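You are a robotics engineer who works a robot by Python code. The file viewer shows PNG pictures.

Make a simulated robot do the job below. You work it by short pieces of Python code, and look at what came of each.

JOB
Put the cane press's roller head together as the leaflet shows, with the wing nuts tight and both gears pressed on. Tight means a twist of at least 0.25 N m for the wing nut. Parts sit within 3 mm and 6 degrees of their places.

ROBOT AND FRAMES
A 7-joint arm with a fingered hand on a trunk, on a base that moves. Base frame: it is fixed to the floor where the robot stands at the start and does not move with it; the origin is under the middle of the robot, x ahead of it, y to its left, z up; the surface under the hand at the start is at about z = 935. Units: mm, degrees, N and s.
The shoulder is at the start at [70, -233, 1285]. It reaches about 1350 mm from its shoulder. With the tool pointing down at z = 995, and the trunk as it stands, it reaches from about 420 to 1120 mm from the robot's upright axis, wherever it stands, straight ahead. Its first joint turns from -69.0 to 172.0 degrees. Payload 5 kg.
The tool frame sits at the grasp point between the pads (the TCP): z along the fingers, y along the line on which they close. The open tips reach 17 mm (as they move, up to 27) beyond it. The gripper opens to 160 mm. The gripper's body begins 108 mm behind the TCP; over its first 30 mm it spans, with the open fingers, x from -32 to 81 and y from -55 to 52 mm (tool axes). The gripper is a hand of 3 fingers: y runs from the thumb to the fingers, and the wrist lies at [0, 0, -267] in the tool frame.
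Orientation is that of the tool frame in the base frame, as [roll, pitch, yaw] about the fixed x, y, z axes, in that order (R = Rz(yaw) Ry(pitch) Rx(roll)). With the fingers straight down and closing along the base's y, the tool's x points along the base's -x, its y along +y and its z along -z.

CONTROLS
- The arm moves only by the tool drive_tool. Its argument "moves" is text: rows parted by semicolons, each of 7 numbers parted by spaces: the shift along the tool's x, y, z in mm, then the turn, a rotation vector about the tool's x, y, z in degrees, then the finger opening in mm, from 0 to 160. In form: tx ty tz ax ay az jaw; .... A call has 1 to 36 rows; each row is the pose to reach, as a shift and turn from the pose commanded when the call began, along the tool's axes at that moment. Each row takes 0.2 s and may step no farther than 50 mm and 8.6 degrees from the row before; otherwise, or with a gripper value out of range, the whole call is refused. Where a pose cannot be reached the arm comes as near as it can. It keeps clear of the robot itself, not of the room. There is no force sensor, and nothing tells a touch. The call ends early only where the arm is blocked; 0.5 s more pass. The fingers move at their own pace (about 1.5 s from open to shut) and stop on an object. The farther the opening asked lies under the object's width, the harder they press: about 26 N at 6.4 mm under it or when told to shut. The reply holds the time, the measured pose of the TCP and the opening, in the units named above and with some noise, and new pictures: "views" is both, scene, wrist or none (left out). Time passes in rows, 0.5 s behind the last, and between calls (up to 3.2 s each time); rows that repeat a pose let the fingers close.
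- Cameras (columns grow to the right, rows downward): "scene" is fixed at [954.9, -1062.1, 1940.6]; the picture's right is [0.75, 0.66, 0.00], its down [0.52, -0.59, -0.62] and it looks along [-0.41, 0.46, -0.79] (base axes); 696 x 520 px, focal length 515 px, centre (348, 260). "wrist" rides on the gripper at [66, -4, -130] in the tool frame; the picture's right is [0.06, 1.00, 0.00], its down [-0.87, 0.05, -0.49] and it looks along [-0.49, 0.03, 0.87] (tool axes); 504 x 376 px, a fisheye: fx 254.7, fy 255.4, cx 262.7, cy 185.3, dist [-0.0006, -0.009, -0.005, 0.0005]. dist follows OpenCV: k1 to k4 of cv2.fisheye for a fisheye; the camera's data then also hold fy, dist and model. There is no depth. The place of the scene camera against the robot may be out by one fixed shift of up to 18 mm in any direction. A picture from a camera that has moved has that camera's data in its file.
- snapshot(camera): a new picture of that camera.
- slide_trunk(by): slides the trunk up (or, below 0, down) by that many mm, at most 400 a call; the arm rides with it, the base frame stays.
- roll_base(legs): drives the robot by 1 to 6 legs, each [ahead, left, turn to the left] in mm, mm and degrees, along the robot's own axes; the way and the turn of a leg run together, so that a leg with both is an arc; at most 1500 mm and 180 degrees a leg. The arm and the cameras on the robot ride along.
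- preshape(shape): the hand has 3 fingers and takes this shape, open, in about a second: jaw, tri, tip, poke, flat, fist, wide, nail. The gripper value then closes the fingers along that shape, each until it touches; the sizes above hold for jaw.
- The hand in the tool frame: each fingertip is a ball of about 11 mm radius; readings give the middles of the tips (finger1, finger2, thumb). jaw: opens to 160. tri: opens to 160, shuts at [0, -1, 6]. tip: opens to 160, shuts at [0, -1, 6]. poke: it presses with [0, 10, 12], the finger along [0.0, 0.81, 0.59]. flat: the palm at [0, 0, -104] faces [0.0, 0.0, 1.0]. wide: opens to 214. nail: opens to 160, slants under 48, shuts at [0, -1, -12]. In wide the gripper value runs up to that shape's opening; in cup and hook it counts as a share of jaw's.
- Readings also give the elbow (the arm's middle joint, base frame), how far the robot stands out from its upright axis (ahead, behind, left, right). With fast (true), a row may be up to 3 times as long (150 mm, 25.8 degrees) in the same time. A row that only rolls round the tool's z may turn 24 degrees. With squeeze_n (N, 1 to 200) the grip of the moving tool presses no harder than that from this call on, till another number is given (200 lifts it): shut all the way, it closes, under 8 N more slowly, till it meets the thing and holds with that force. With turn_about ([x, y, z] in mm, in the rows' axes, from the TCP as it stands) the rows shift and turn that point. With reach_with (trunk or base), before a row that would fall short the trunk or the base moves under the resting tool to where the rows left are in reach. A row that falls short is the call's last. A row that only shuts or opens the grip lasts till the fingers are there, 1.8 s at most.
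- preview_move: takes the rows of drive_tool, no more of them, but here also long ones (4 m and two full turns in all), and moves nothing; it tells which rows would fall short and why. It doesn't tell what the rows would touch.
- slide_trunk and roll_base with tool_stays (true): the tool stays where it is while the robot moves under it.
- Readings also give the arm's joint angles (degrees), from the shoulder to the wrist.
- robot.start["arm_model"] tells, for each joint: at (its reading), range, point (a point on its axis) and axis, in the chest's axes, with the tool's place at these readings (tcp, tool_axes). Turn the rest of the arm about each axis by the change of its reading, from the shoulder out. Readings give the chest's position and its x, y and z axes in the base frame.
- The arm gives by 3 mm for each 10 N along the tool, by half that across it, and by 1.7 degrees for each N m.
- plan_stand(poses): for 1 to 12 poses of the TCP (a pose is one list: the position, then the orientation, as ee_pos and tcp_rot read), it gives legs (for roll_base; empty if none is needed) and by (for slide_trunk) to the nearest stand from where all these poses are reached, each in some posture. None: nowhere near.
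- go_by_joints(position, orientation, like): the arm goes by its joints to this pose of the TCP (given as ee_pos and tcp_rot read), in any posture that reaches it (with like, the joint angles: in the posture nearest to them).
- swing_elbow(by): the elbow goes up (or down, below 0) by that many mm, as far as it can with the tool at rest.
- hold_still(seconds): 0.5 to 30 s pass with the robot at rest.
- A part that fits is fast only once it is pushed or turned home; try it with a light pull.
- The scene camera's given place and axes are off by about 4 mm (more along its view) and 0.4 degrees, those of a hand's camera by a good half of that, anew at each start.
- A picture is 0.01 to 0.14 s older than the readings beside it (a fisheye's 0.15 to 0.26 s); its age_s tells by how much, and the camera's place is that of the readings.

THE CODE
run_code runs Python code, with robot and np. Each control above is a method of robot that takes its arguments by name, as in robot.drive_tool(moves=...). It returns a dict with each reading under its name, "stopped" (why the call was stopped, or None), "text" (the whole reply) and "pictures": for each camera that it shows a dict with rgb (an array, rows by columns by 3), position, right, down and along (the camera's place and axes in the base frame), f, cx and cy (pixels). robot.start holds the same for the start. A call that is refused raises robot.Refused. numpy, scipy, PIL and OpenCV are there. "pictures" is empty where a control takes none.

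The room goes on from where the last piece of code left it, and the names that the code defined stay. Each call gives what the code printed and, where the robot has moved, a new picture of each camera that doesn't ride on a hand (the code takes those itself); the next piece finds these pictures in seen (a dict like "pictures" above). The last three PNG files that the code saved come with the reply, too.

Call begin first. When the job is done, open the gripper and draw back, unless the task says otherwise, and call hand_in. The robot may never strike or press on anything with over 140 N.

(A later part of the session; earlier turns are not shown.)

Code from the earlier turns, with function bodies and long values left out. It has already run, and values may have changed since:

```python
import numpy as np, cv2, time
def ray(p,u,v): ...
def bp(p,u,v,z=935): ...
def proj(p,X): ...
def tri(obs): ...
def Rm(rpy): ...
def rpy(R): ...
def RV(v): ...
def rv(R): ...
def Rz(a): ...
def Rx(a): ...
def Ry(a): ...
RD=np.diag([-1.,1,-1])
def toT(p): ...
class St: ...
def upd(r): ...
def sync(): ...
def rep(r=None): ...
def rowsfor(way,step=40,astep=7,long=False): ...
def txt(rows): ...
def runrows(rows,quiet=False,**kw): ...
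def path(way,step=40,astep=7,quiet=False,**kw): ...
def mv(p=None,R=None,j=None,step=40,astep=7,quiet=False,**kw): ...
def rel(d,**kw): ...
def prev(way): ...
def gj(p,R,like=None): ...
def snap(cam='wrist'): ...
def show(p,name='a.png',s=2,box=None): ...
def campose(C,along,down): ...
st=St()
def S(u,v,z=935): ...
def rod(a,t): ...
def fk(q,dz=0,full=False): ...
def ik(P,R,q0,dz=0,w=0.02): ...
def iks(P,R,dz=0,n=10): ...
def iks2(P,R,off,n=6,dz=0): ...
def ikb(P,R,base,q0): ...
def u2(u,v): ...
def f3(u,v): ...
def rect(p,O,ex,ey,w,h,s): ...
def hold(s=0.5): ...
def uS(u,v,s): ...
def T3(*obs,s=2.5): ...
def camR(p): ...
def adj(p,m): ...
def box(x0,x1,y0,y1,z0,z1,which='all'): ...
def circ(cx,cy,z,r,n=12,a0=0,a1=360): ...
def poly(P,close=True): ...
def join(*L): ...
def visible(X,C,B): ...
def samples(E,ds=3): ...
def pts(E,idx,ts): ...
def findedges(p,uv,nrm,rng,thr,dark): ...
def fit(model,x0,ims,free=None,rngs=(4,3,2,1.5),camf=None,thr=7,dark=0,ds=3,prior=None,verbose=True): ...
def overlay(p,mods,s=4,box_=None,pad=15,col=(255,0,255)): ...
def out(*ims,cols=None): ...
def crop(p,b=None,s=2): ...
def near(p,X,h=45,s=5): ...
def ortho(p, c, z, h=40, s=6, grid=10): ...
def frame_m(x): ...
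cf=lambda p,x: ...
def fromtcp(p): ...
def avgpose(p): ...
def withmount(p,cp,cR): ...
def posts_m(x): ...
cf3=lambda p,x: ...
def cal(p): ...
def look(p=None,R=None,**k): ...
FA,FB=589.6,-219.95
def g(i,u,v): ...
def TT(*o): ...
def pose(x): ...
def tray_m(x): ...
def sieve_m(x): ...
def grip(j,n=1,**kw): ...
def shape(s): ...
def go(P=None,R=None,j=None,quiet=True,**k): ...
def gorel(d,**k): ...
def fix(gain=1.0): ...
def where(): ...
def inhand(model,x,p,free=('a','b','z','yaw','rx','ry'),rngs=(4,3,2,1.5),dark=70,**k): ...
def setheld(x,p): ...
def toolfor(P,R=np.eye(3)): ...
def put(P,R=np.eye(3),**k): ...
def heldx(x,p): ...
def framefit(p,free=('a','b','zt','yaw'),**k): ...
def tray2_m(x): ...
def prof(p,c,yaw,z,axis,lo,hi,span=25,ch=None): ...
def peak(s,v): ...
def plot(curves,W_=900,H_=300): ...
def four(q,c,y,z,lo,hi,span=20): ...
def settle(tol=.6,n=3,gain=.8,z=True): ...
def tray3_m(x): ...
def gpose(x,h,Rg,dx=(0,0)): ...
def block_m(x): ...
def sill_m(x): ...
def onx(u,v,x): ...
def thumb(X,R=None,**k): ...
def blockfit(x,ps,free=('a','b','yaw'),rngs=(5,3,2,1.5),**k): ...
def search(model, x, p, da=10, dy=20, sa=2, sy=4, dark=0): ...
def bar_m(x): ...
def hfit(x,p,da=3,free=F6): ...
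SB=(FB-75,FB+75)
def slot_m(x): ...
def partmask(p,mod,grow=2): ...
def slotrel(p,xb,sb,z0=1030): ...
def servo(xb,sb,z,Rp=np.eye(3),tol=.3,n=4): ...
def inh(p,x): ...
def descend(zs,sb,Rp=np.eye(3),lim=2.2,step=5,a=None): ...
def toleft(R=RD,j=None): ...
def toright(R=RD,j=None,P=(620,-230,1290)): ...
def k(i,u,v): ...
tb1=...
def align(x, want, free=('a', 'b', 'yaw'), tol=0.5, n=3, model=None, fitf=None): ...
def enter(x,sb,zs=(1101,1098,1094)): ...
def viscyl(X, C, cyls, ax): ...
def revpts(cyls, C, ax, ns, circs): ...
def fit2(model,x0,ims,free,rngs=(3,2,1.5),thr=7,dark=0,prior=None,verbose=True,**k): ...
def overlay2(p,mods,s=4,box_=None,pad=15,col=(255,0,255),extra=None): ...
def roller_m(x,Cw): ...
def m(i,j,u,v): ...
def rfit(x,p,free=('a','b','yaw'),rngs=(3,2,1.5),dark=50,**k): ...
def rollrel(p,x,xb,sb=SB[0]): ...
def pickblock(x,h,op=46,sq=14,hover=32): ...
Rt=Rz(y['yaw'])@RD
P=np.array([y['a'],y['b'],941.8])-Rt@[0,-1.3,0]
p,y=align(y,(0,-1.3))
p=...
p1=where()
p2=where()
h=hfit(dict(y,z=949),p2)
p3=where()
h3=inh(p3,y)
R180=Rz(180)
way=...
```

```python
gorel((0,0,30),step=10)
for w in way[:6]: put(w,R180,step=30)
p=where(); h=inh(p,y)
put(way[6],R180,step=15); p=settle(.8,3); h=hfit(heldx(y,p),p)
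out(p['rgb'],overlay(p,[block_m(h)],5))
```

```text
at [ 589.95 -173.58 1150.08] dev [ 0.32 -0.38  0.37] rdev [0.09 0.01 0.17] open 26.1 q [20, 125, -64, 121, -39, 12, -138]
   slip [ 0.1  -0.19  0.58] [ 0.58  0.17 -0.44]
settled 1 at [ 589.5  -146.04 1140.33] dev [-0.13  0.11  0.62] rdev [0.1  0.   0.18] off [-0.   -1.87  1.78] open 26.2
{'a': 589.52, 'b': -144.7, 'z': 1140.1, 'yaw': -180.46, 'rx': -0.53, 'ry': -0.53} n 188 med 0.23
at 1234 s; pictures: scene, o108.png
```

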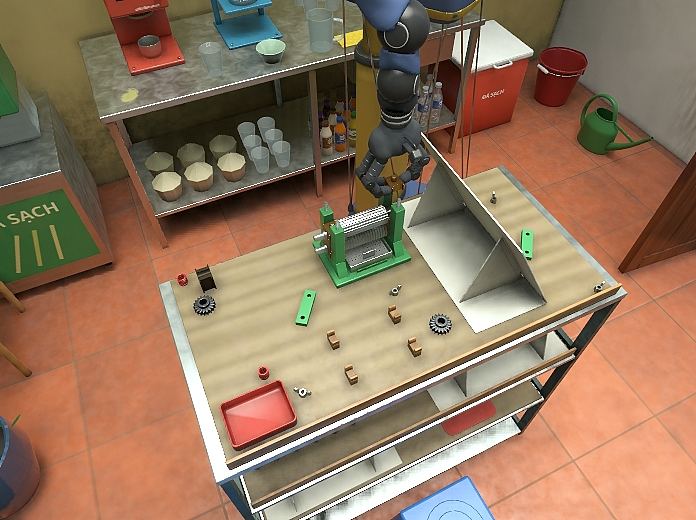

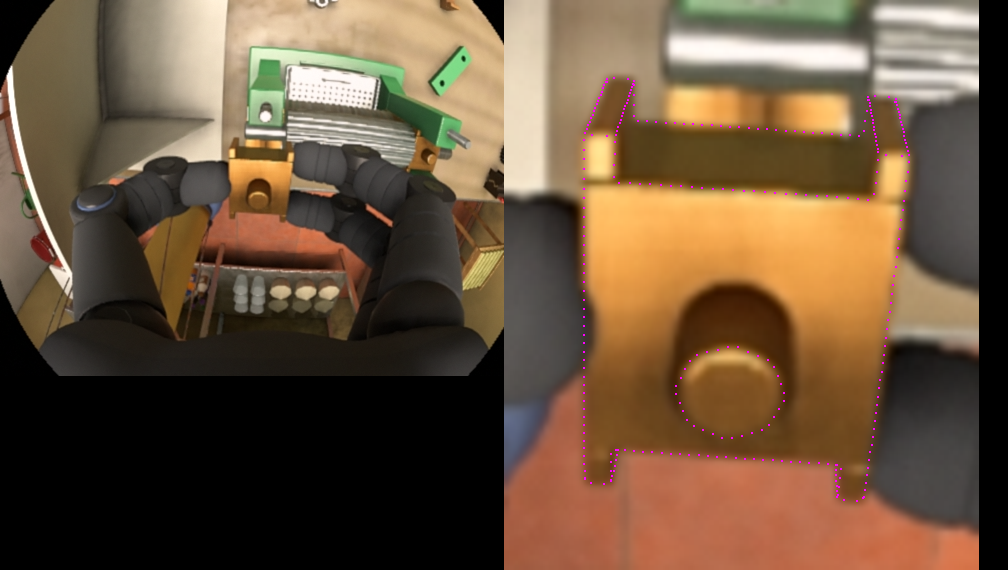

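```python
setheld(h,p); st.hR=st.hR@Rz(180)
print(rpy(toolfor((FA,SB[1],1112))[1]),rpy(st.gR))
put((FA,SB[1],1112),step=10); p=settle(.7,2); h=hfit(heldx(y,p),p)
p,yy,f=servo(y,SB[1],1104)
h=inh(p,y)
out(p['rgb'],overlay(p,[block_m(h),slot_m(f)],5))
```

```text
held at [ 0.01 -1.34  0.27] [-178.57    0.44 -179.79]
[-178.58   -0.45    0.2 ] [-178.14    0.08   -0.45]
settled 1 at [ 589.95 -145.2  1112.42] dev [0.36 1.09 0.18] rdev [ 0.24 -0.02 -0.07] off [-0.18 -0.94  2.  ] open 26.2
{'a': 589.84, 'b': -143.79, 'z': 1112.05, 'yaw': -0.03, 'rx': 0.53, 'ry': 0.18} n 192 med 0.24
rel [  -1.06    1.14 1104.04] yaw -0.03 slot 589.82 -145.1 dev [-0.76  1.    0.03] [ 0.25 -0.01 -0.07]
rel [   0.76   -0.62 1103.99] yaw -0.07 slot 589.9 -145.21 dev [ 1.12 -0.89 -0.02] [ 0.17 -0.01 -0.07]
rel [   0.54   -0.45 1103.89] yaw -0.04 slot 589.85 -145.07 dev [ 0.87 -0.56 -0.12] [ 0.17 -0.   -0.07]
rel [  -0.03    0.23 1103.63] yaw -0.04 slot 589.4 -144.73 dev [-0.15  0.46 -0.38] [ 0.18 -0.03 -0.06]
   slip [-0.39 -0.01  0.3 ] [0.12 0.68 0.  ]
at 1241 s; pictures: scene, o109.png
```

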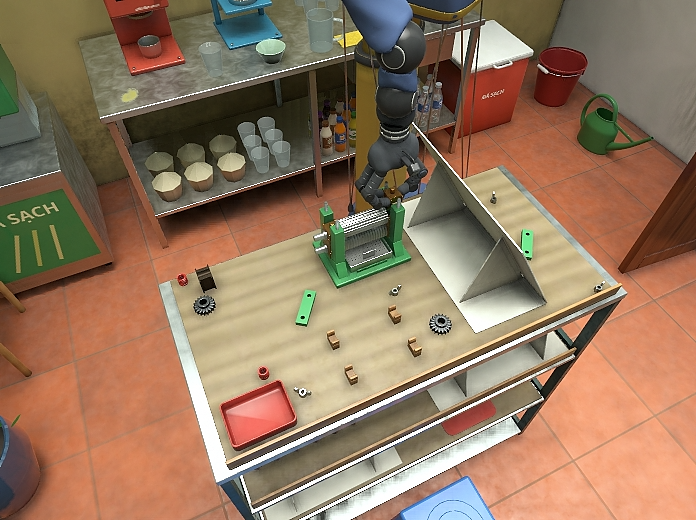

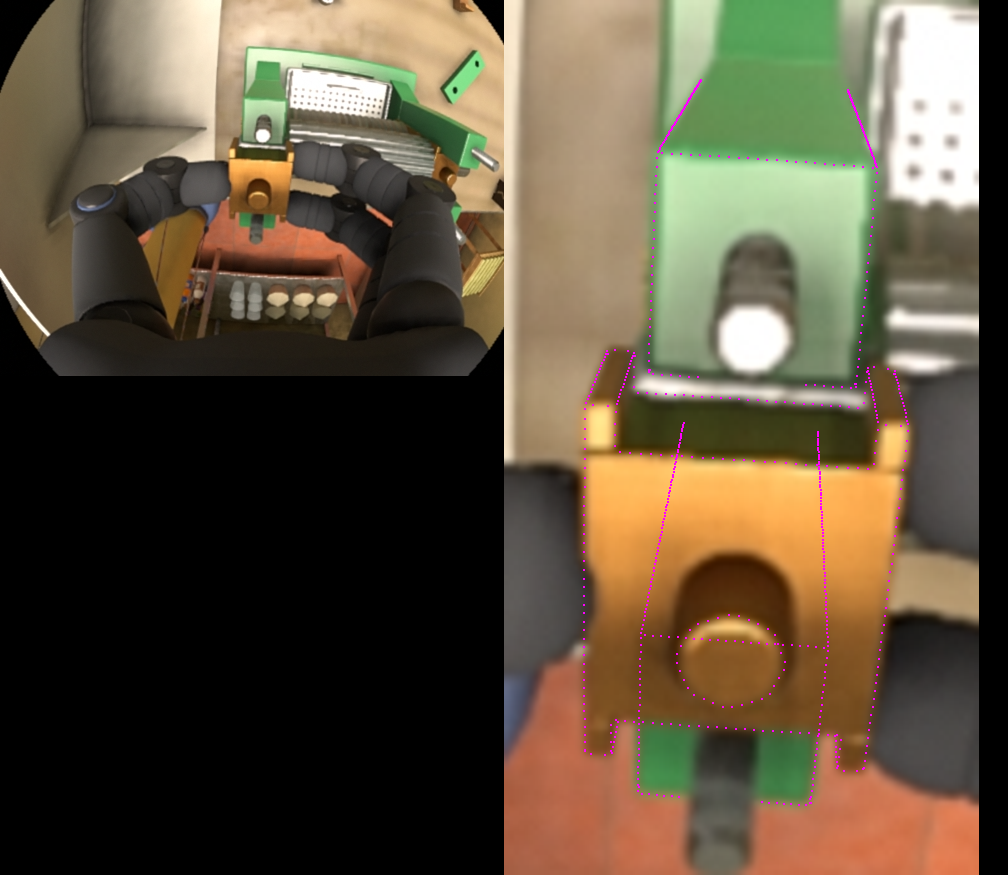

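```python
p=enter(y,SB[1]); h=inh(p,y); o1=overlay(p,[block_m(h)],5)
p=descend((1088,1083,1080,1078,1076,1074.5),SB[1],lim=1.7,step=4); h=inh(p,y); print(h['z'])
out(o1,p['rgb'],overlay(p,[block_m(h)],5))
```

```text
rel [  -0.31    0.5  1101.23] yaw -0.02 slot 589.64 -144.71 dev [-0.21  0.75  0.22] [ 0.13 -0.02 -0.04]
   slip [-0.34  0.05  0.22] [-0.2   0.65  0.06]
rel [   0.03   -0.09 1097.75] yaw -0.1 slot 588.95 -144.92 dev [-0.66 -0.06 -0.25] [ 0.14 -0.07 -0.05]
   slip [ 0.15  0.01 -0.21] [-0.06 -0.03 -0.04]
rel [   0.5    -0.04 1093.95] yaw -0.03 slot 589.99 -145.33 dev [ 0.92 -0.42 -0.06] [ 0.13 -0.08 -0.03]
   slip [-0.56 -0.14  0.28] [0.53 1.19 0.02]
   slip [-0.56 -0.14  0.28] [0.53 1.19 0.02]
at [ 589.27 -145.62 1087.7 ] dev [-0.32  0.68 -0.54] rdev [ 0.1  -0.04 -0.07] open 26.2 q [18, 119, -64, 121, -39, 5, -136]
at [ 590.41 -146.25 1083.37] dev [0.82 0.05 0.13] rdev [ 0.16 -0.01 -0.04] open 26.2 q [18, 119, -65, 121, -38, 4, -136]
at [ 589.15 -146.86 1079.75] dev [-0.44 -0.57 -0.49] rdev [ 0.15 -0.05 -0.09] open 26.2 q [18, 118, -65, 121, -38, 4, -136]
at [ 589.15 -147.32 1078.8 ] dev [-0.45 -1.03  0.56] rdev [ 0.13 -0.05  0.  ] open 26.2 q [18, 118, -65, 121, -38, 4, -136]
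at [ 589.59 -147.08 1078.04] dev [-0.01 -0.79  1.81] rdev [-0.02 -0.06 -0.  ] open 26.6 q [18, 118, -65, 121, -38, 4, -136]
BLOCKED
   slip [ 0.37  0.33 -0.27] [ 0.21 -1.03  0.03]
1078.0664016152436
at 1250 s; pictures: scene, o110.png
```

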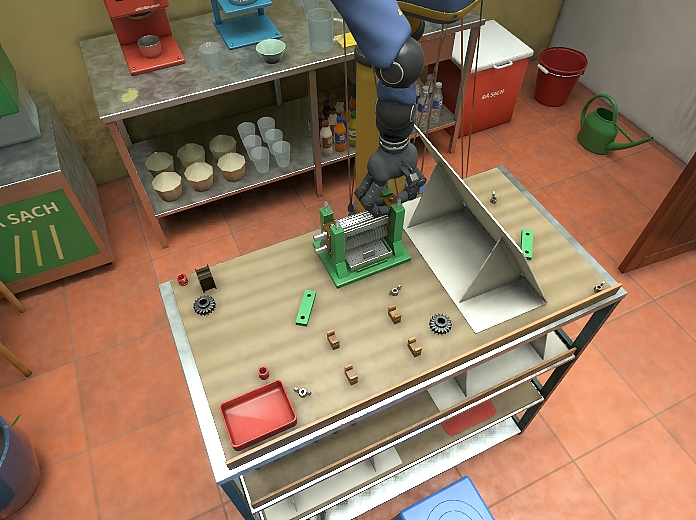

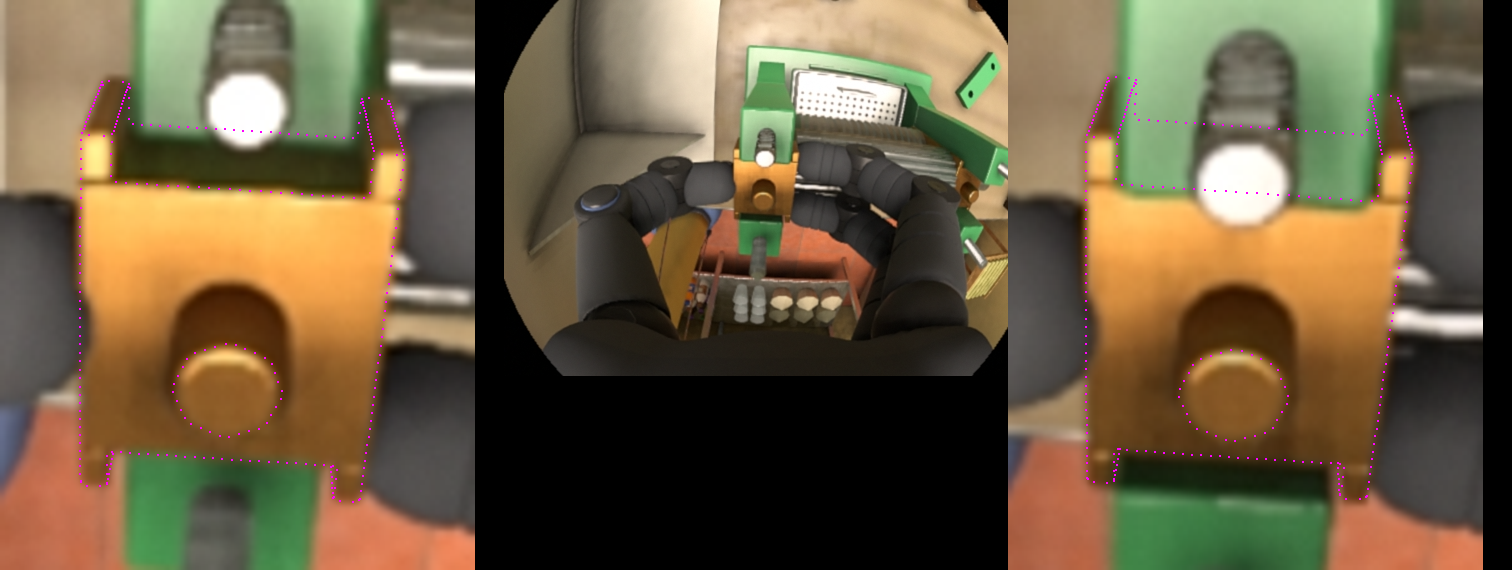

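```python
put((FA,SB[1],1078.5),step=3); grip(36); hold(.5); p1=look()
gorel((0,0,32),step=10); grip(46,squeeze_n=200); p=where()
t=dict(y,a=FA,b=SB[1],z=1059,yaw=0,rx=0,ry=0)
t2=dict(t,b=SB[0])
out(p1['rgb'],p['rgb'],overlay(p,[block_m(t)],7),overlay(p,[block_m(t2)],7),cols=2)
```

```text
open 33.9 tips [[14.9, 26.8, -12.3], [-14.9, 26.9, -12.6], [-0.5, -30.9, -13.4]]
open 47.5 tips [[15.8, 33.6, -10.3], [-14.5, 35.4, -12.1], [0.2, -34.6, -12.2]]
at [ 590.36 -144.87 1110.34] dev [ 0.76  1.43 -0.4 ] rdev [ 0.16 -0.06 -0.07] open 47.5 q [19, 121, -63, 122, -39, 6, -136]
at 1255 s; pictures: scene, o111.png
```

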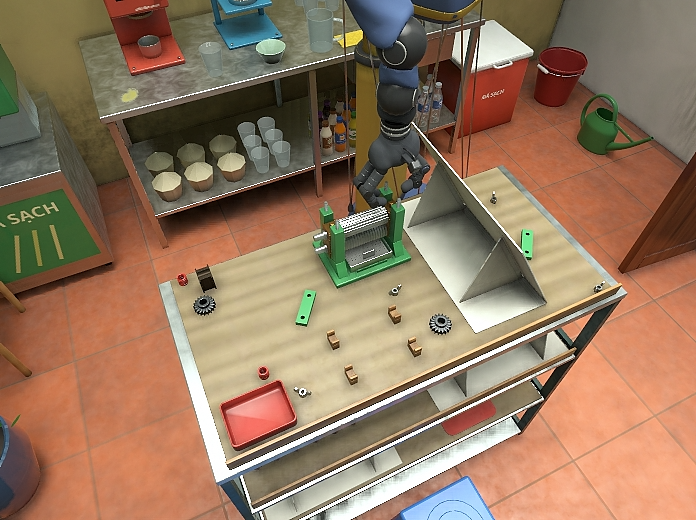

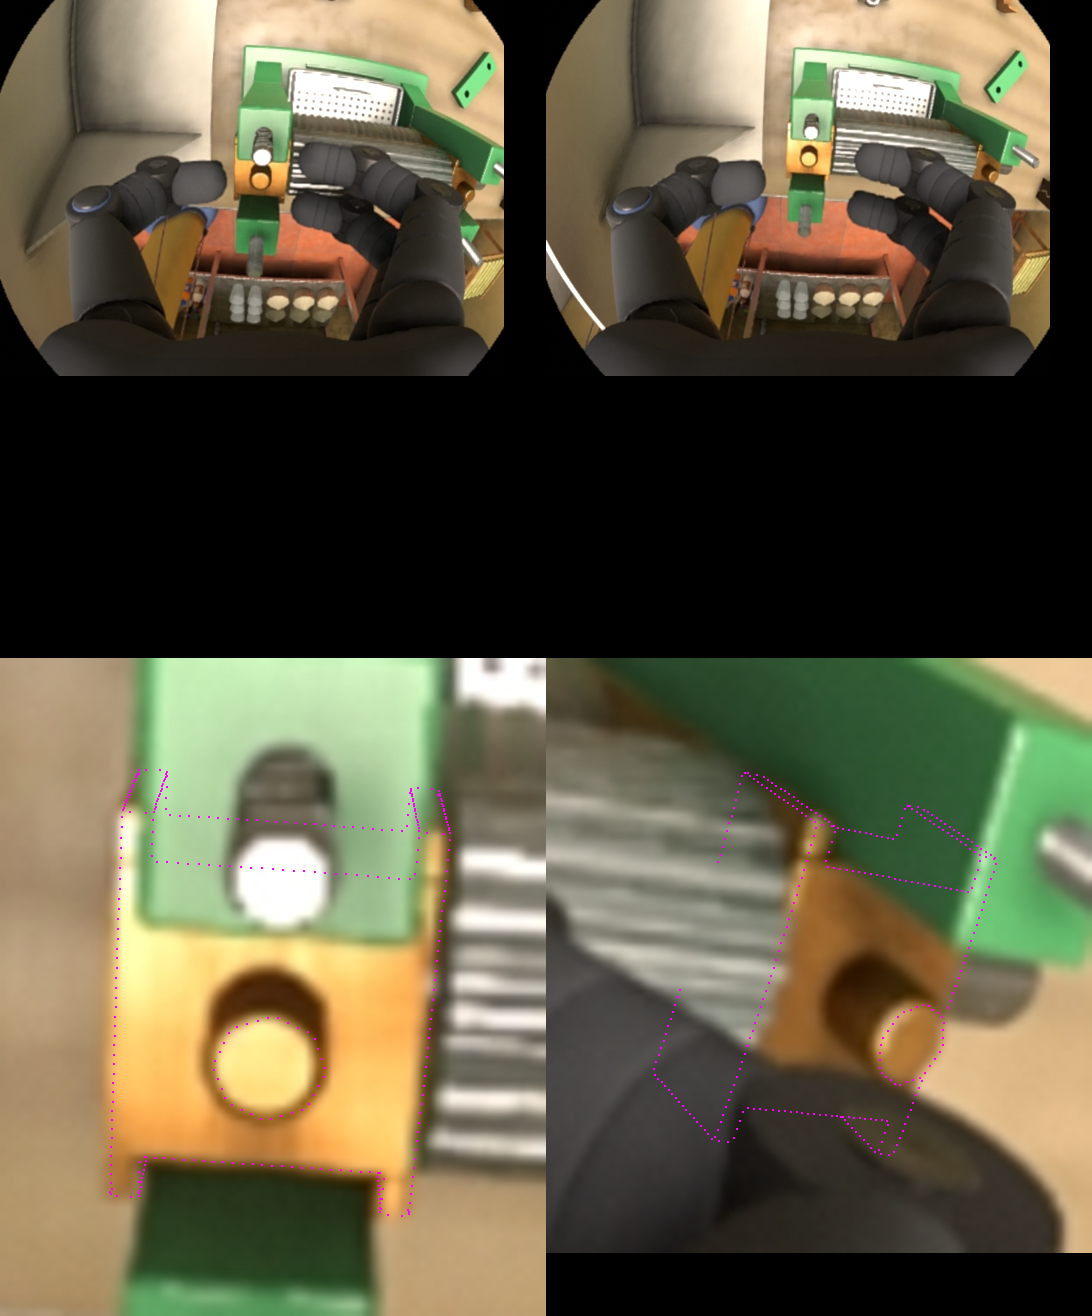

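```python
gorel((0,-10,45),step=15); go((FA,-260,1165),Rz(170)@RD,step=30); p=look()
o1=overlay(p,[block_m(t)],7)
go((640,-330,1165),Rz(85)@RD); go((700,-450,1120),RD); go((790,-547,1020),RD); pa=settle(1,2)
out(o1,pa['rgb'],near(pa,(798.5,-547,955),25,8))
```

```text
settled 1 at [ 790.05 -546.43 1020.62] dev [0.05 0.57 0.62] rdev [ 0.07  0.36 -0.32] off [ 4.97 -1.43  1.14] open 47.8
at 1269 s; pictures: scene, o112.png
```

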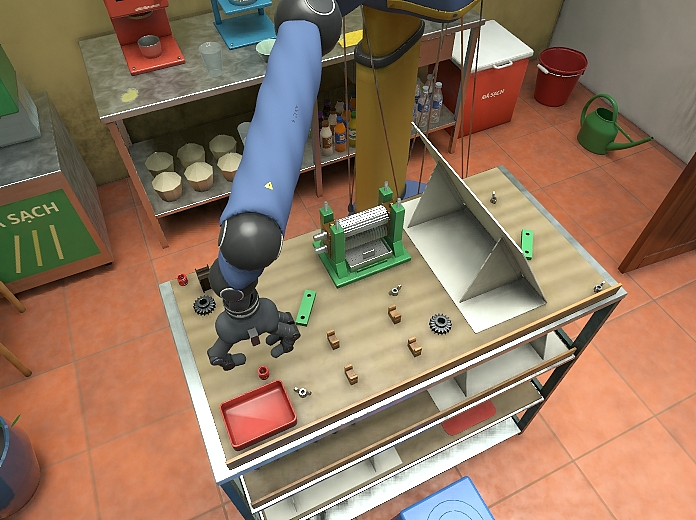

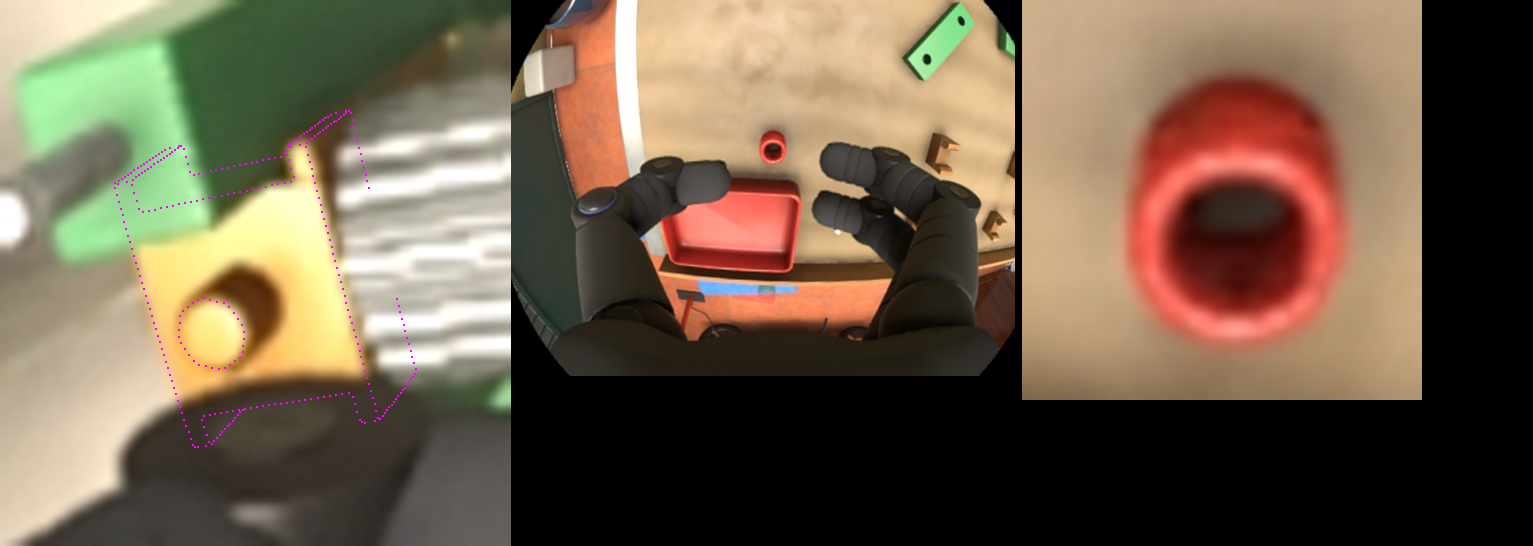

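```python
def spring_m(x,Cw):
    R,t=pose(x);C=R.T@(Cw-t);Rc,r,H=x['Ro']-x['rw'],x['rw'],x['H']
    X,T=revpts([(x['Ro'],3,H-3)],C,2,[10],[])
    n=40;th=np.arange(n)*2*np.pi/n;e=np.stack([np.cos(th),np.sin(th),0*th],1);tg=np.stack([-np.sin(th),np.cos(th),0*th],1)
    def sil(z0,inner):
        c=Rc*e+[0,0,z0];v=C-c;v/=np.linalg.norm(v,axis=1)[:,None];ph=np.arctan2(-(e*v).sum(1),v[:,2])+(np.pi if inner else 0)
        return c+r*(np.cos(ph)[:,None]*e+np.sin(ph)[:,None]*np.array([0,0,1.]))
    cd=e[:,:2]@(C[:2]/np.linalg.norm(C[:2]))
    Xs=np.vstack([X,sil(H-r,0),sil(H-r,1),sil(r,0)]);Ts=np.vstack([T,tg,tg,tg])
    vis=np.concatenate([np.ones(len(X),bool),cd<.05,cd>.1,cd>-.05])
    return Xs@R.T+t,Ts@R.T,lambda: vis
def sfit(x,p,free=('a','b'),rngs=(3,2,1.5),dark=0,**k): return fit2(spring_m,x,p if isinstance(p,list) else [p],free,rngs=rngs,dark=dark,**k)
sp1=dict(a=798.5,b=-547,z=943.5,yaw=0,rx=0,ry=0,Ro=10.3,rw=1.7,H=24)
go((790,-547,1000),RD); pb=look()
Rv=Ry(-35)@RD
r=prev([(np.array([770,-547,1010.]),Rv,46)])
go((770,-547,1010),Rv); pc=look()
s=sfit(sp1,pb); s=sfit(s,[pa,pb,pc],('a','b','z','Ro','rw','H'),rngs=(4,3,2,1.5))
out(pc['rgb'],*[overlay2(q,[(spring_m,s)],7) for q in (pa,pb,pc)])
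```

```text
every row is in reach
fingertips at the last pose, as now bent (base frame): [[483.0, -772.0, 1013.0], [505.0, -781.0, 1031.0], [466.0, -839.0, 1024.0]]
{'a': 797.22, 'b': -545.69} n 83 med 0.24
{'a': 797.02, 'b': -545.83, 'z': 944.7, 'Ro': 10.55, 'rw': 1.83, 'H': 24.1} n 246 med 0.42
at 1274 s; pictures: scene, o113.png
```

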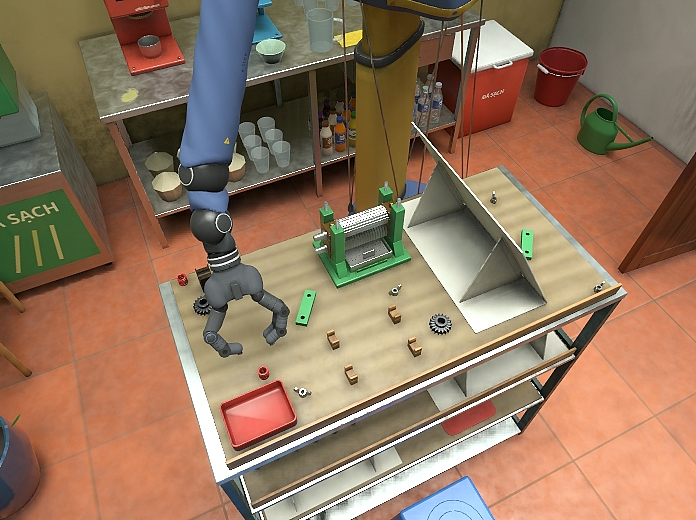

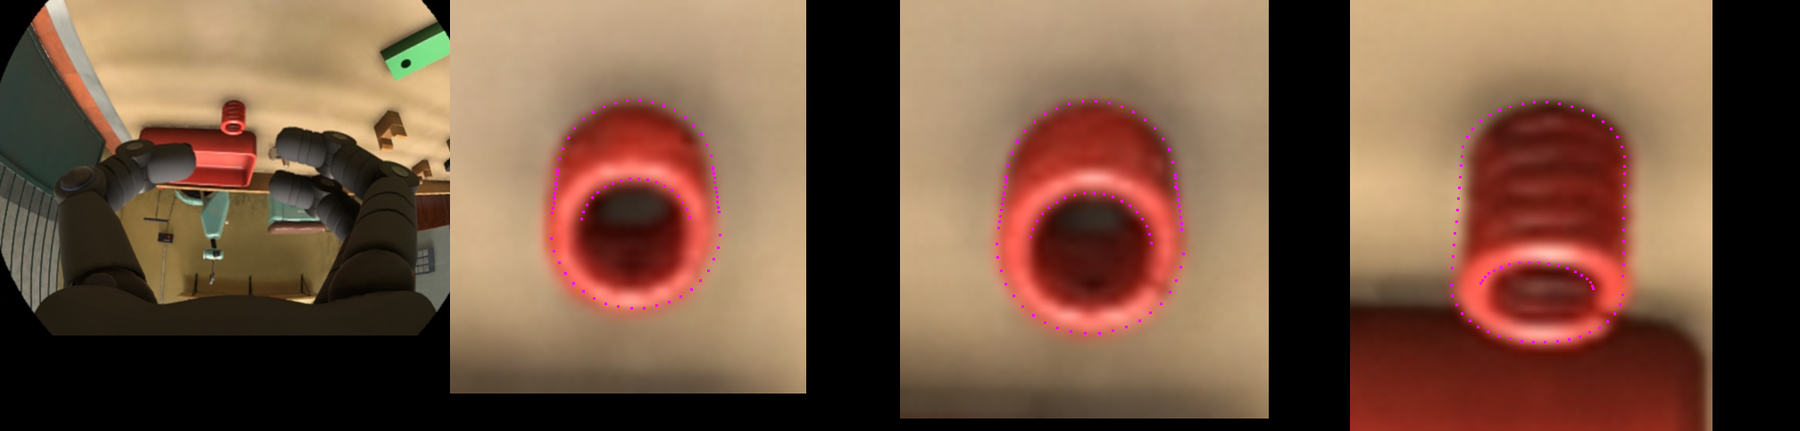

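```python
sp1=dict(s,z=944.0,H=24.8); Rn=Rx(2.3)@RD
go((790,-547,1010),Rn); grip(28); 
def sP(s,Rg,depth=3.2,y=2.3): return np.array([s['a'],s['b'],s['z']+s['H']-depth])-Rg@[0,y,-12.7]
P=sP(sp1,Rn); go(P+[0,0,24],Rn,step=15); p=settle(.7,3)
def sal(s,p,free=('a','b')):
    y=sfit(s,p,free,dark=45,verbose=False); tt,tR=p['T']; v=tR.T@(np.array([y['a'],y['b'],y['z']+y['H']])-tt); print('spring top in tool',v,{k:round(y[k],2) for k in free}); return y,v
y,v=sal(sp1,p)
out(p['rgb'],overlay2(p,[(spring_m,y)],7))
```

```text
open 27.2 tips [[15.2, 25.5, -12.0], [-14.7, 24.8, -10.9], [0.1, -26.0, -12.7]]
settled 2 at [ 797.   -546.87  977.12] dev [-0.02  0.75  0.3 ] rdev [-0.07  0.16 -0.02] off [2.06 1.   3.49] open 27.2
spring top in tool [-0.34  0.58  8.35] {'a': 797.31, 'b': -545.96}
at 1285 s; pictures: scene, o114.png
```

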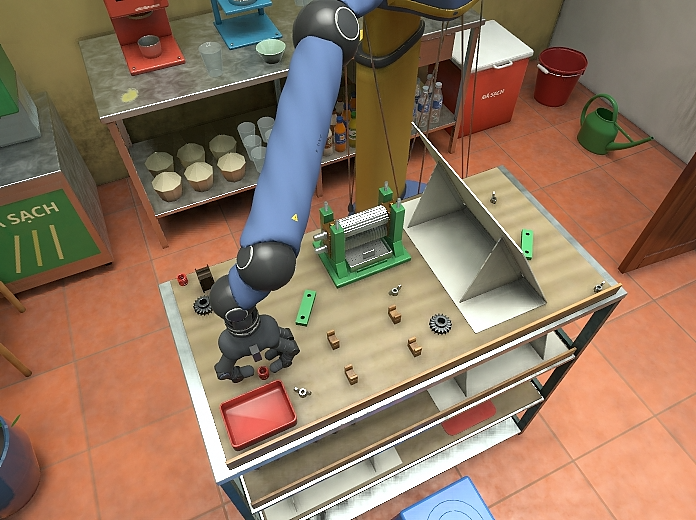

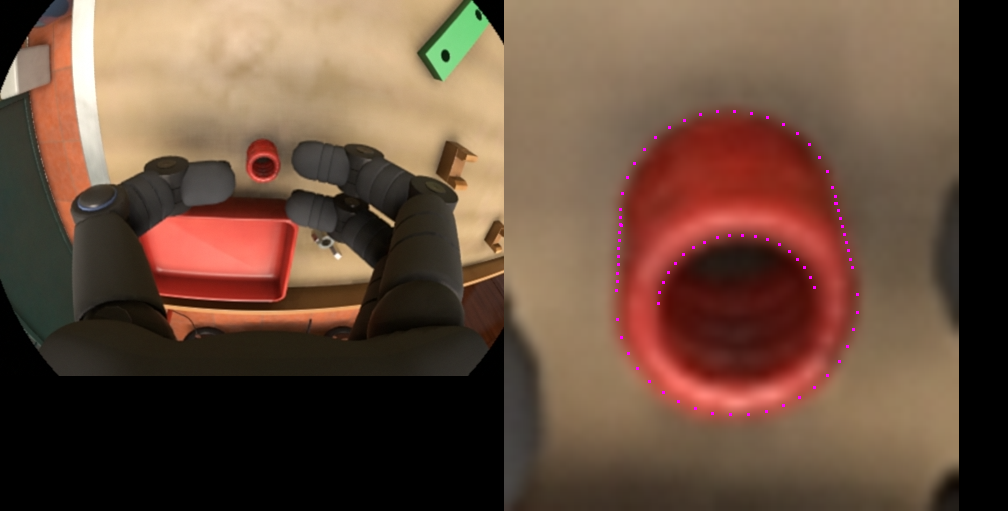

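```python
def salign(s,want,n=4,tol=.4):
    for i in range(n):
        p=look(); y,v=sal(s,p); tR=p['T'][1]; d=tR@(v-np.array(want))
        if np.abs(d).max()<tol*1.2 or i==n-1: break
        st.off-=.8*d; go()
    return p,y
go(P,step=8); p,y=salign(y,(0,2.6,-15.8))
y2=sfit(y,p,('a','b','z','H'),dark=45)
out(p['rgb'],overlay2(p,[(spring_m,y)],7))
```

```text
spring top in tool [  0.19   2.45 -17.11] {'a': 797.46, 'b': -546.26}
spring top in tool [  0.32   2.11 -15.79] {'a': 798.03, 'b': -546.41}
spring top in tool [ -0.76   2.14 -16.13] {'a': 797.79, 'b': -546.92}
spring top in tool [  0.     2.14 -14.43] {'a': 797.09, 'b': -547.17}
{'a': 797.1, 'b': -547.16, 'z': 944.28, 'H': 24.34} n 84 med 0.17
at 1290 s; pictures: scene, o115.png
```

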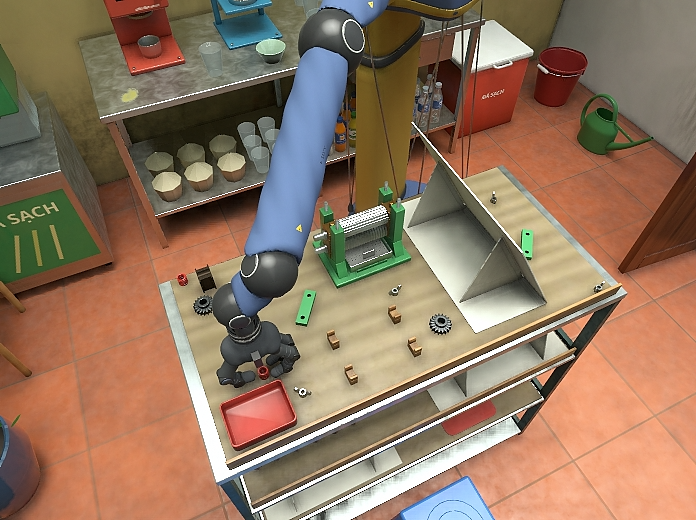

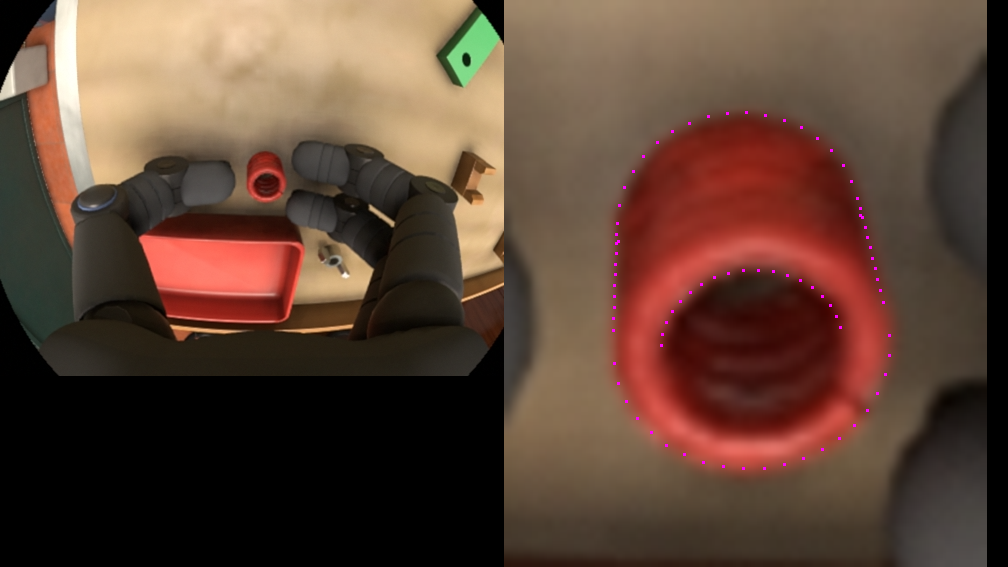

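```python
sp1.update(y2); y=dict(y2)
gorel((0,0,-1.7)); p=look(); y,v=sal(y,p)
grip(0,squeeze_n=5); hold(1); p1=where(); h1=sfit(y,p1,('a','b','rx','ry'),dark=60)
gorel((0,0,4),step=3); p2=where(); h2=sfit(dict(h1,z=h1['z']+4),p2,('a','b','z','rx','ry'),dark=60); print(st.r['fingertips'])
out(p1['rgb'],overlay2(p1,[(spring_m,h1)],7),overlay2(p2,[(spring_m,h2)],7))
```

```text
spring top in tool [ -0.49   2.95 -16.24] {'a': 797.51, 'b': -547.44}
open 11.2 tips [[14.1, 14.7, -12.7], [-15.0, 16.7, -10.9], [-0.1, -18.2, -12.9]]
at [ 797.07 -549.73  952.13] dev [ 0.05 -2.11  1.01] rdev [-0.11  0.14 -0.01] open 11.2 q [52, 80, -109, 24, -51, 48, -6]
{'a': 796.97, 'b': -548.09, 'rx': -0.5, 'ry': 0.64} n 38 med 0.17
at [ 796.19 -548.58  955.69] dev [-0.82 -0.96  0.57] rdev [-0.1   0.13 -0.02] open 11.2 q [53, 80, -110, 24, -51, 47, -6]
{'a': 797.55, 'b': -546.39, 'z': 938.74, 'rx': -1.26, 'ry': 20.77} n 40 med 0.16
[[14.1, 14.7, -12.7], [-15.0, 16.7, -10.9], [-0.1, -18.2, -12.9]]
at 1295 s; pictures: scene, o116.png
```

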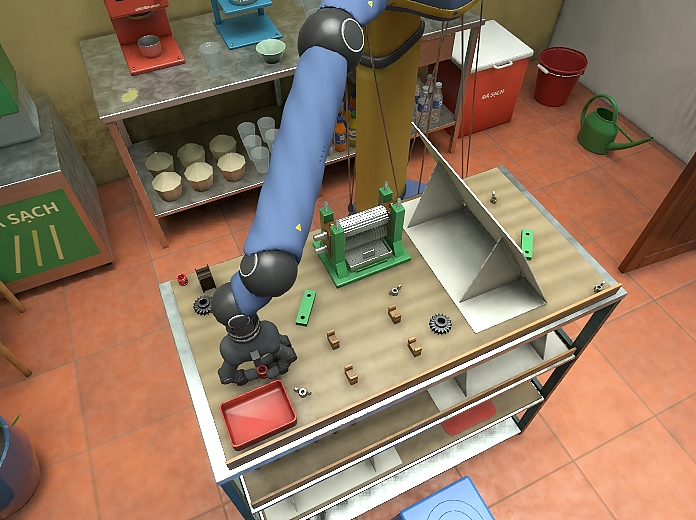

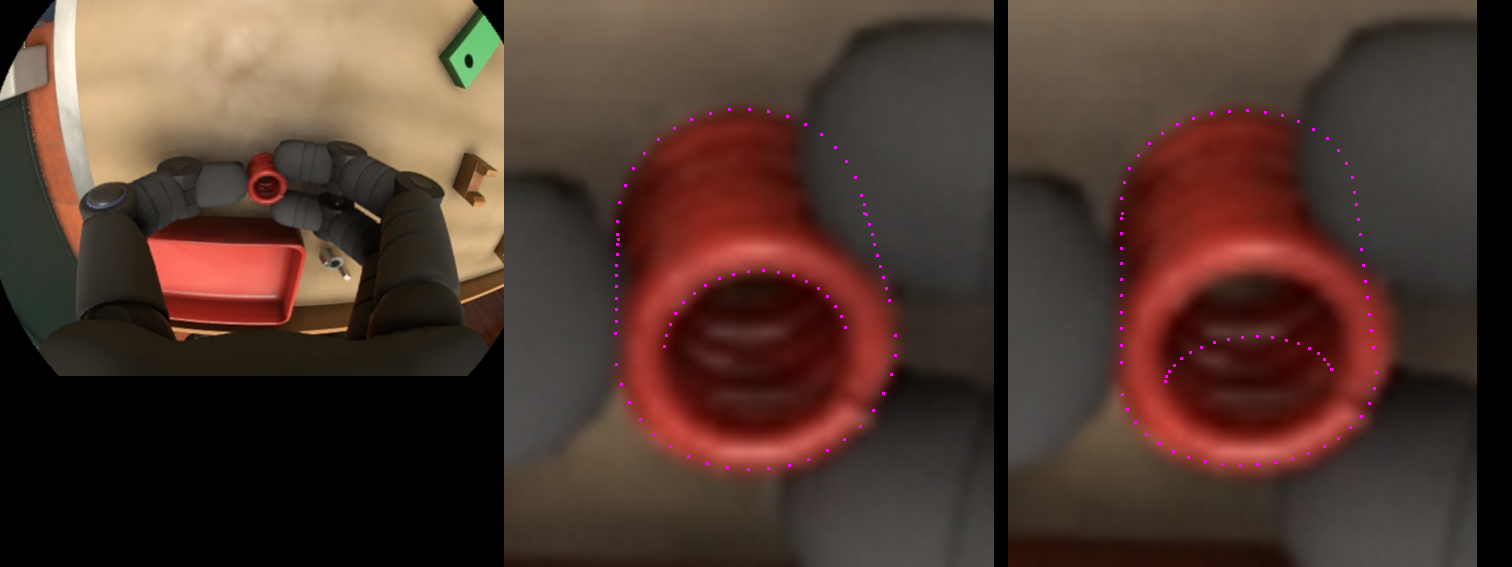

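```python
def fmask(p,d=5,sat=45,val=125):
    hsv=cv2.cvtColor(cv2.GaussianBlur(p['rgb'],(0,0),.8),cv2.COLOR_RGB2HSV); m=((hsv[...,1]<sat)&(hsv[...,2]<val)).astype(np.uint8)
    m=cv2.morphologyEx(m,cv2.MORPH_OPEN,np.ones((7,7))); q=dict(p); q['mask']=cv2.dilate(m,np.ones((d,d)))>0; return q
def sinh(p,free=('a','b','rx','ry')):
    y=sfit(heldx(sp1,p),fmask(p),free,rngs=(2,1.5),verbose=False); R,t=pose(y); tt,tR=p['T']
    print('   slip',tR.T@(t-tt)-st.hp,rv(R@(tR@st.hR).T),'| pose',{k:round(y[k],2) for k in ('a','b','z','rx','ry')}); return y
h1=sfit(y,fmask(p1),('a','b','rx','ry')); setheld(h1,p1)
h2=sinh(p2); hold(5); p3=look(); h3=sinh(p3); h3z=sinh(p3,('a','b','z','rx','ry'))
out(overlay2(p1,[(spring_m,h1)],7),overlay2(p3,[(spring_m,h3)],7))
```

```text
{'a': 797.02, 'b': -548.22, 'rx': -0.62, 'ry': 0.36} n 58 med 0.19
held at [0.03 1.21 7.9 ] [177.19  -0.22 180.  ]
   slip [-0.01  0.01  0.  ] [-0.    0.01 -0.  ] | pose {'a': 796.16, 'b': -547.06, 'z': np.float64(947.84), 'rx': -0.62, 'ry': 0.37}
   slip [-0.13 -0.08 -0.  ] [ 0.37 -0.81  0.  ] | pose {'a': 796.23, 'b': -547.17, 'z': np.float64(947.84), 'rx': -0.25, 'ry': -0.46}
   slip [-0.42 -0.08  0.72] [ 0.47 -0.56  0.  ] | pose {'a': 796.52, 'b': -547.14, 'z': 947.11, 'rx': -0.15, 'ry': -0.21}
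at 1301 s; pictures: scene, o117.png
```

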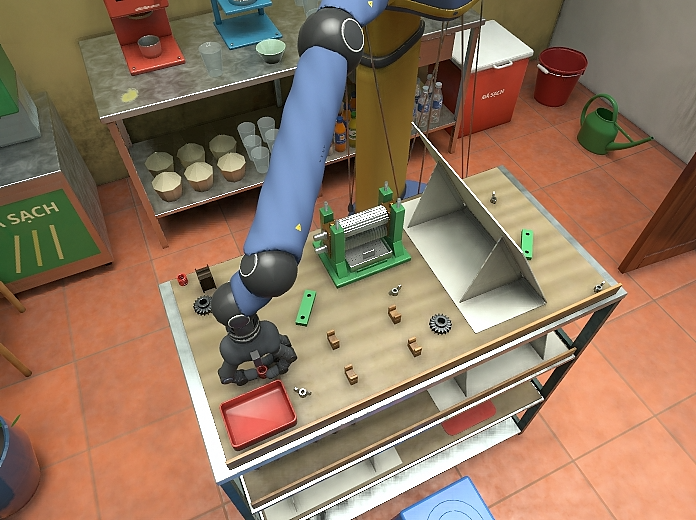

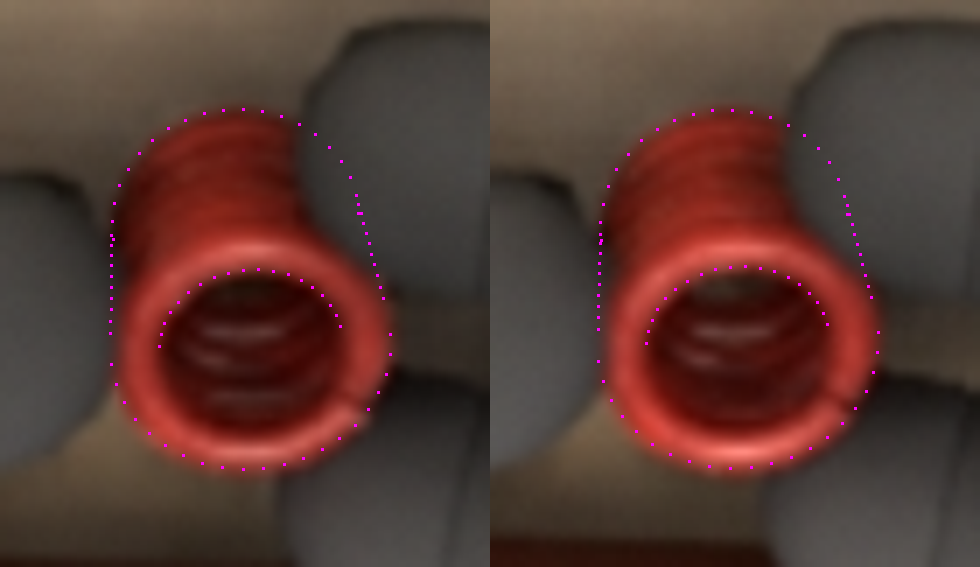

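```python
hold(10); p4=look(); h4=sinh(p4); h4z=sinh(p4,('a','b','z','rx','ry')); print(st.open)
bx=(235,145,300,212)
out(*[crop(q,bx,7) for q in (p1,p3,p4)])
```

```text
slip [ 0.26 -0.05 -0.  ] [-0.02  0.52 -0.  ] | pose {'a': 795.84, 'b': -547.13, 'z': np.float64(947.84), 'rx': -0.63, 'ry': 0.87}
   slip [-0.11 -0.07  0.86] [-0.18  0.75 -0.  ] | pose {'a': 796.21, 'b': -547.12, 'z': 946.98, 'rx': -0.8, 'ry': 1.1}
10.0
at 1311 s; pictures: scene, o118.png
```

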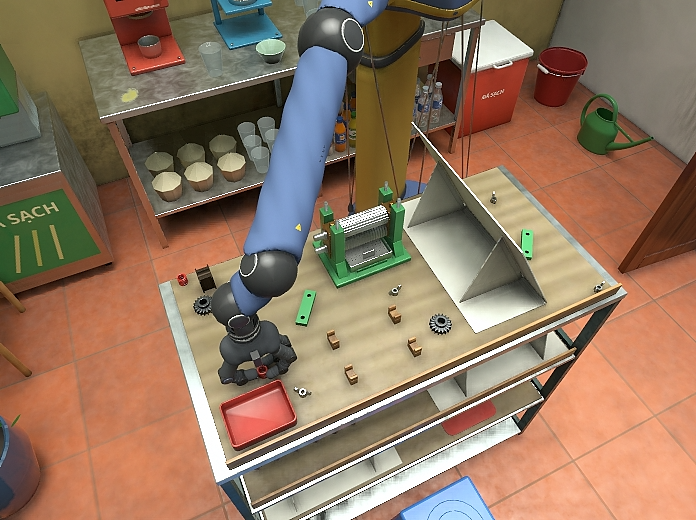

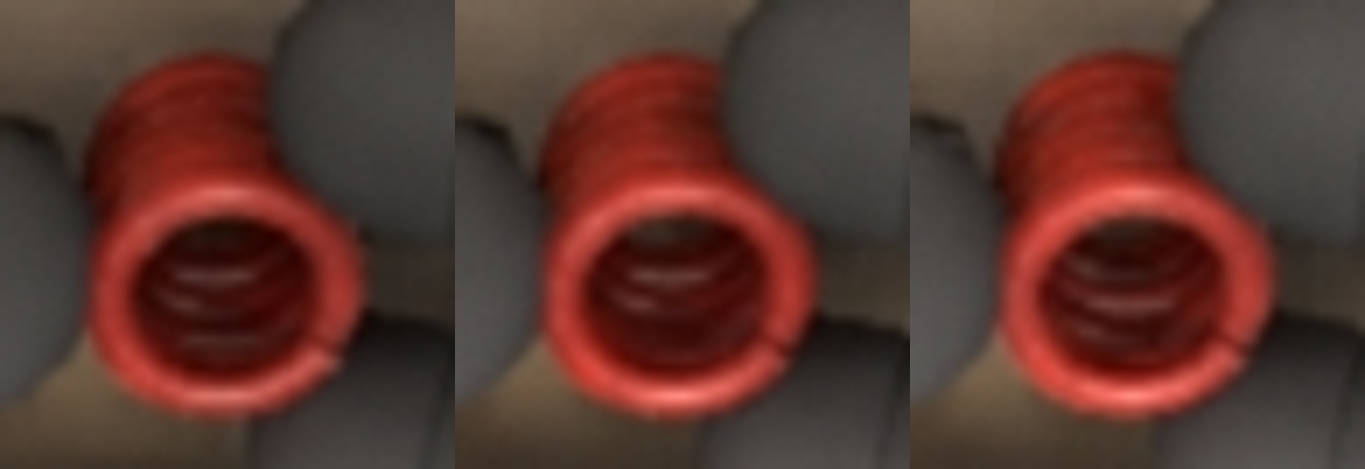

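```python
gorel((0,0,40),step=10); put((780,-520,1100),step=30); put((680,-380,1160),step=30); put((FA,SB[0],1150),step=30); p=settle(1,3); h=sinh(p)
def slotfit(p,sb,z0=1080,verbose=False):
    q=dict(p); hsv=cv2.cvtColor(p['rgb'],cv2.COLOR_RGB2HSV)
    grn=((hsv[...,0]>45)&(hsv[...,0]<80)&(hsv[...,1]>40)).astype(np.uint8)
    red=(((hsv[...,0]<8)|(hsv[...,0]>170))&(hsv[...,1]>150)).astype(np.uint8)
    q['mask']=(cv2.dilate(grn,np.ones((3,3)))==0)|(cv2.dilate(red,np.ones((5,5)))>0)|fmask(p)['mask']
    return fit(slot_m,dict(a=FA,b=sb,yaw=-.05,zt=1101,z0=z0),[q],('a','b'),rngs=(3,2,1.5),dark=45,ds=1,verbose=verbose)
def peg_m(x,Cw):
    t=np.array([x['a'],x['b'],x['z']]); X,T=revpts([(x['rb'],-11,-2)],Cw-t,2,[6],[(x['r'],0,30)]); return X+t,T,lambda: np.ones(len(X),bool)
f=slotfit(p,SB[0],verbose=True)
g=fit2(peg_m,dict(a=f['a'],b=f['b'],z=1088,r=5.35,rb=6.3),[p],('a','b'),rngs=(2,1.5))
print('peg-slot',g['a']-f['a'],g['b']-f['b'])
out(p['rgb'],overlay(p,[slot_m(f)],6),overlay2(p,[(peg_m,g)],12))
```

```text
settled 1 at [ 589.87 -296.4  1158.82] dev [0.28 0.14 0.99] rdev [-0.07 -0.06  0.11] off [-0.69 -0.95  2.76] open 10.0
   slip [0.43 0.13 0.  ] [0.92 0.48 0.  ] | pose {'a': 589.45, 'b': -294.69, 'z': np.float64(1150.99), 'rx': 0.85, 'ry': 0.42}
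{'a': 590.46, 'b': -294.95} n 100 med 0.23
{'a': 591.0, 'b': -294.29} n 44 med 0.26
peg-slot 0.5486807420311379 0.6651734761282455
at 1320 s; pictures: scene, o119.png
```

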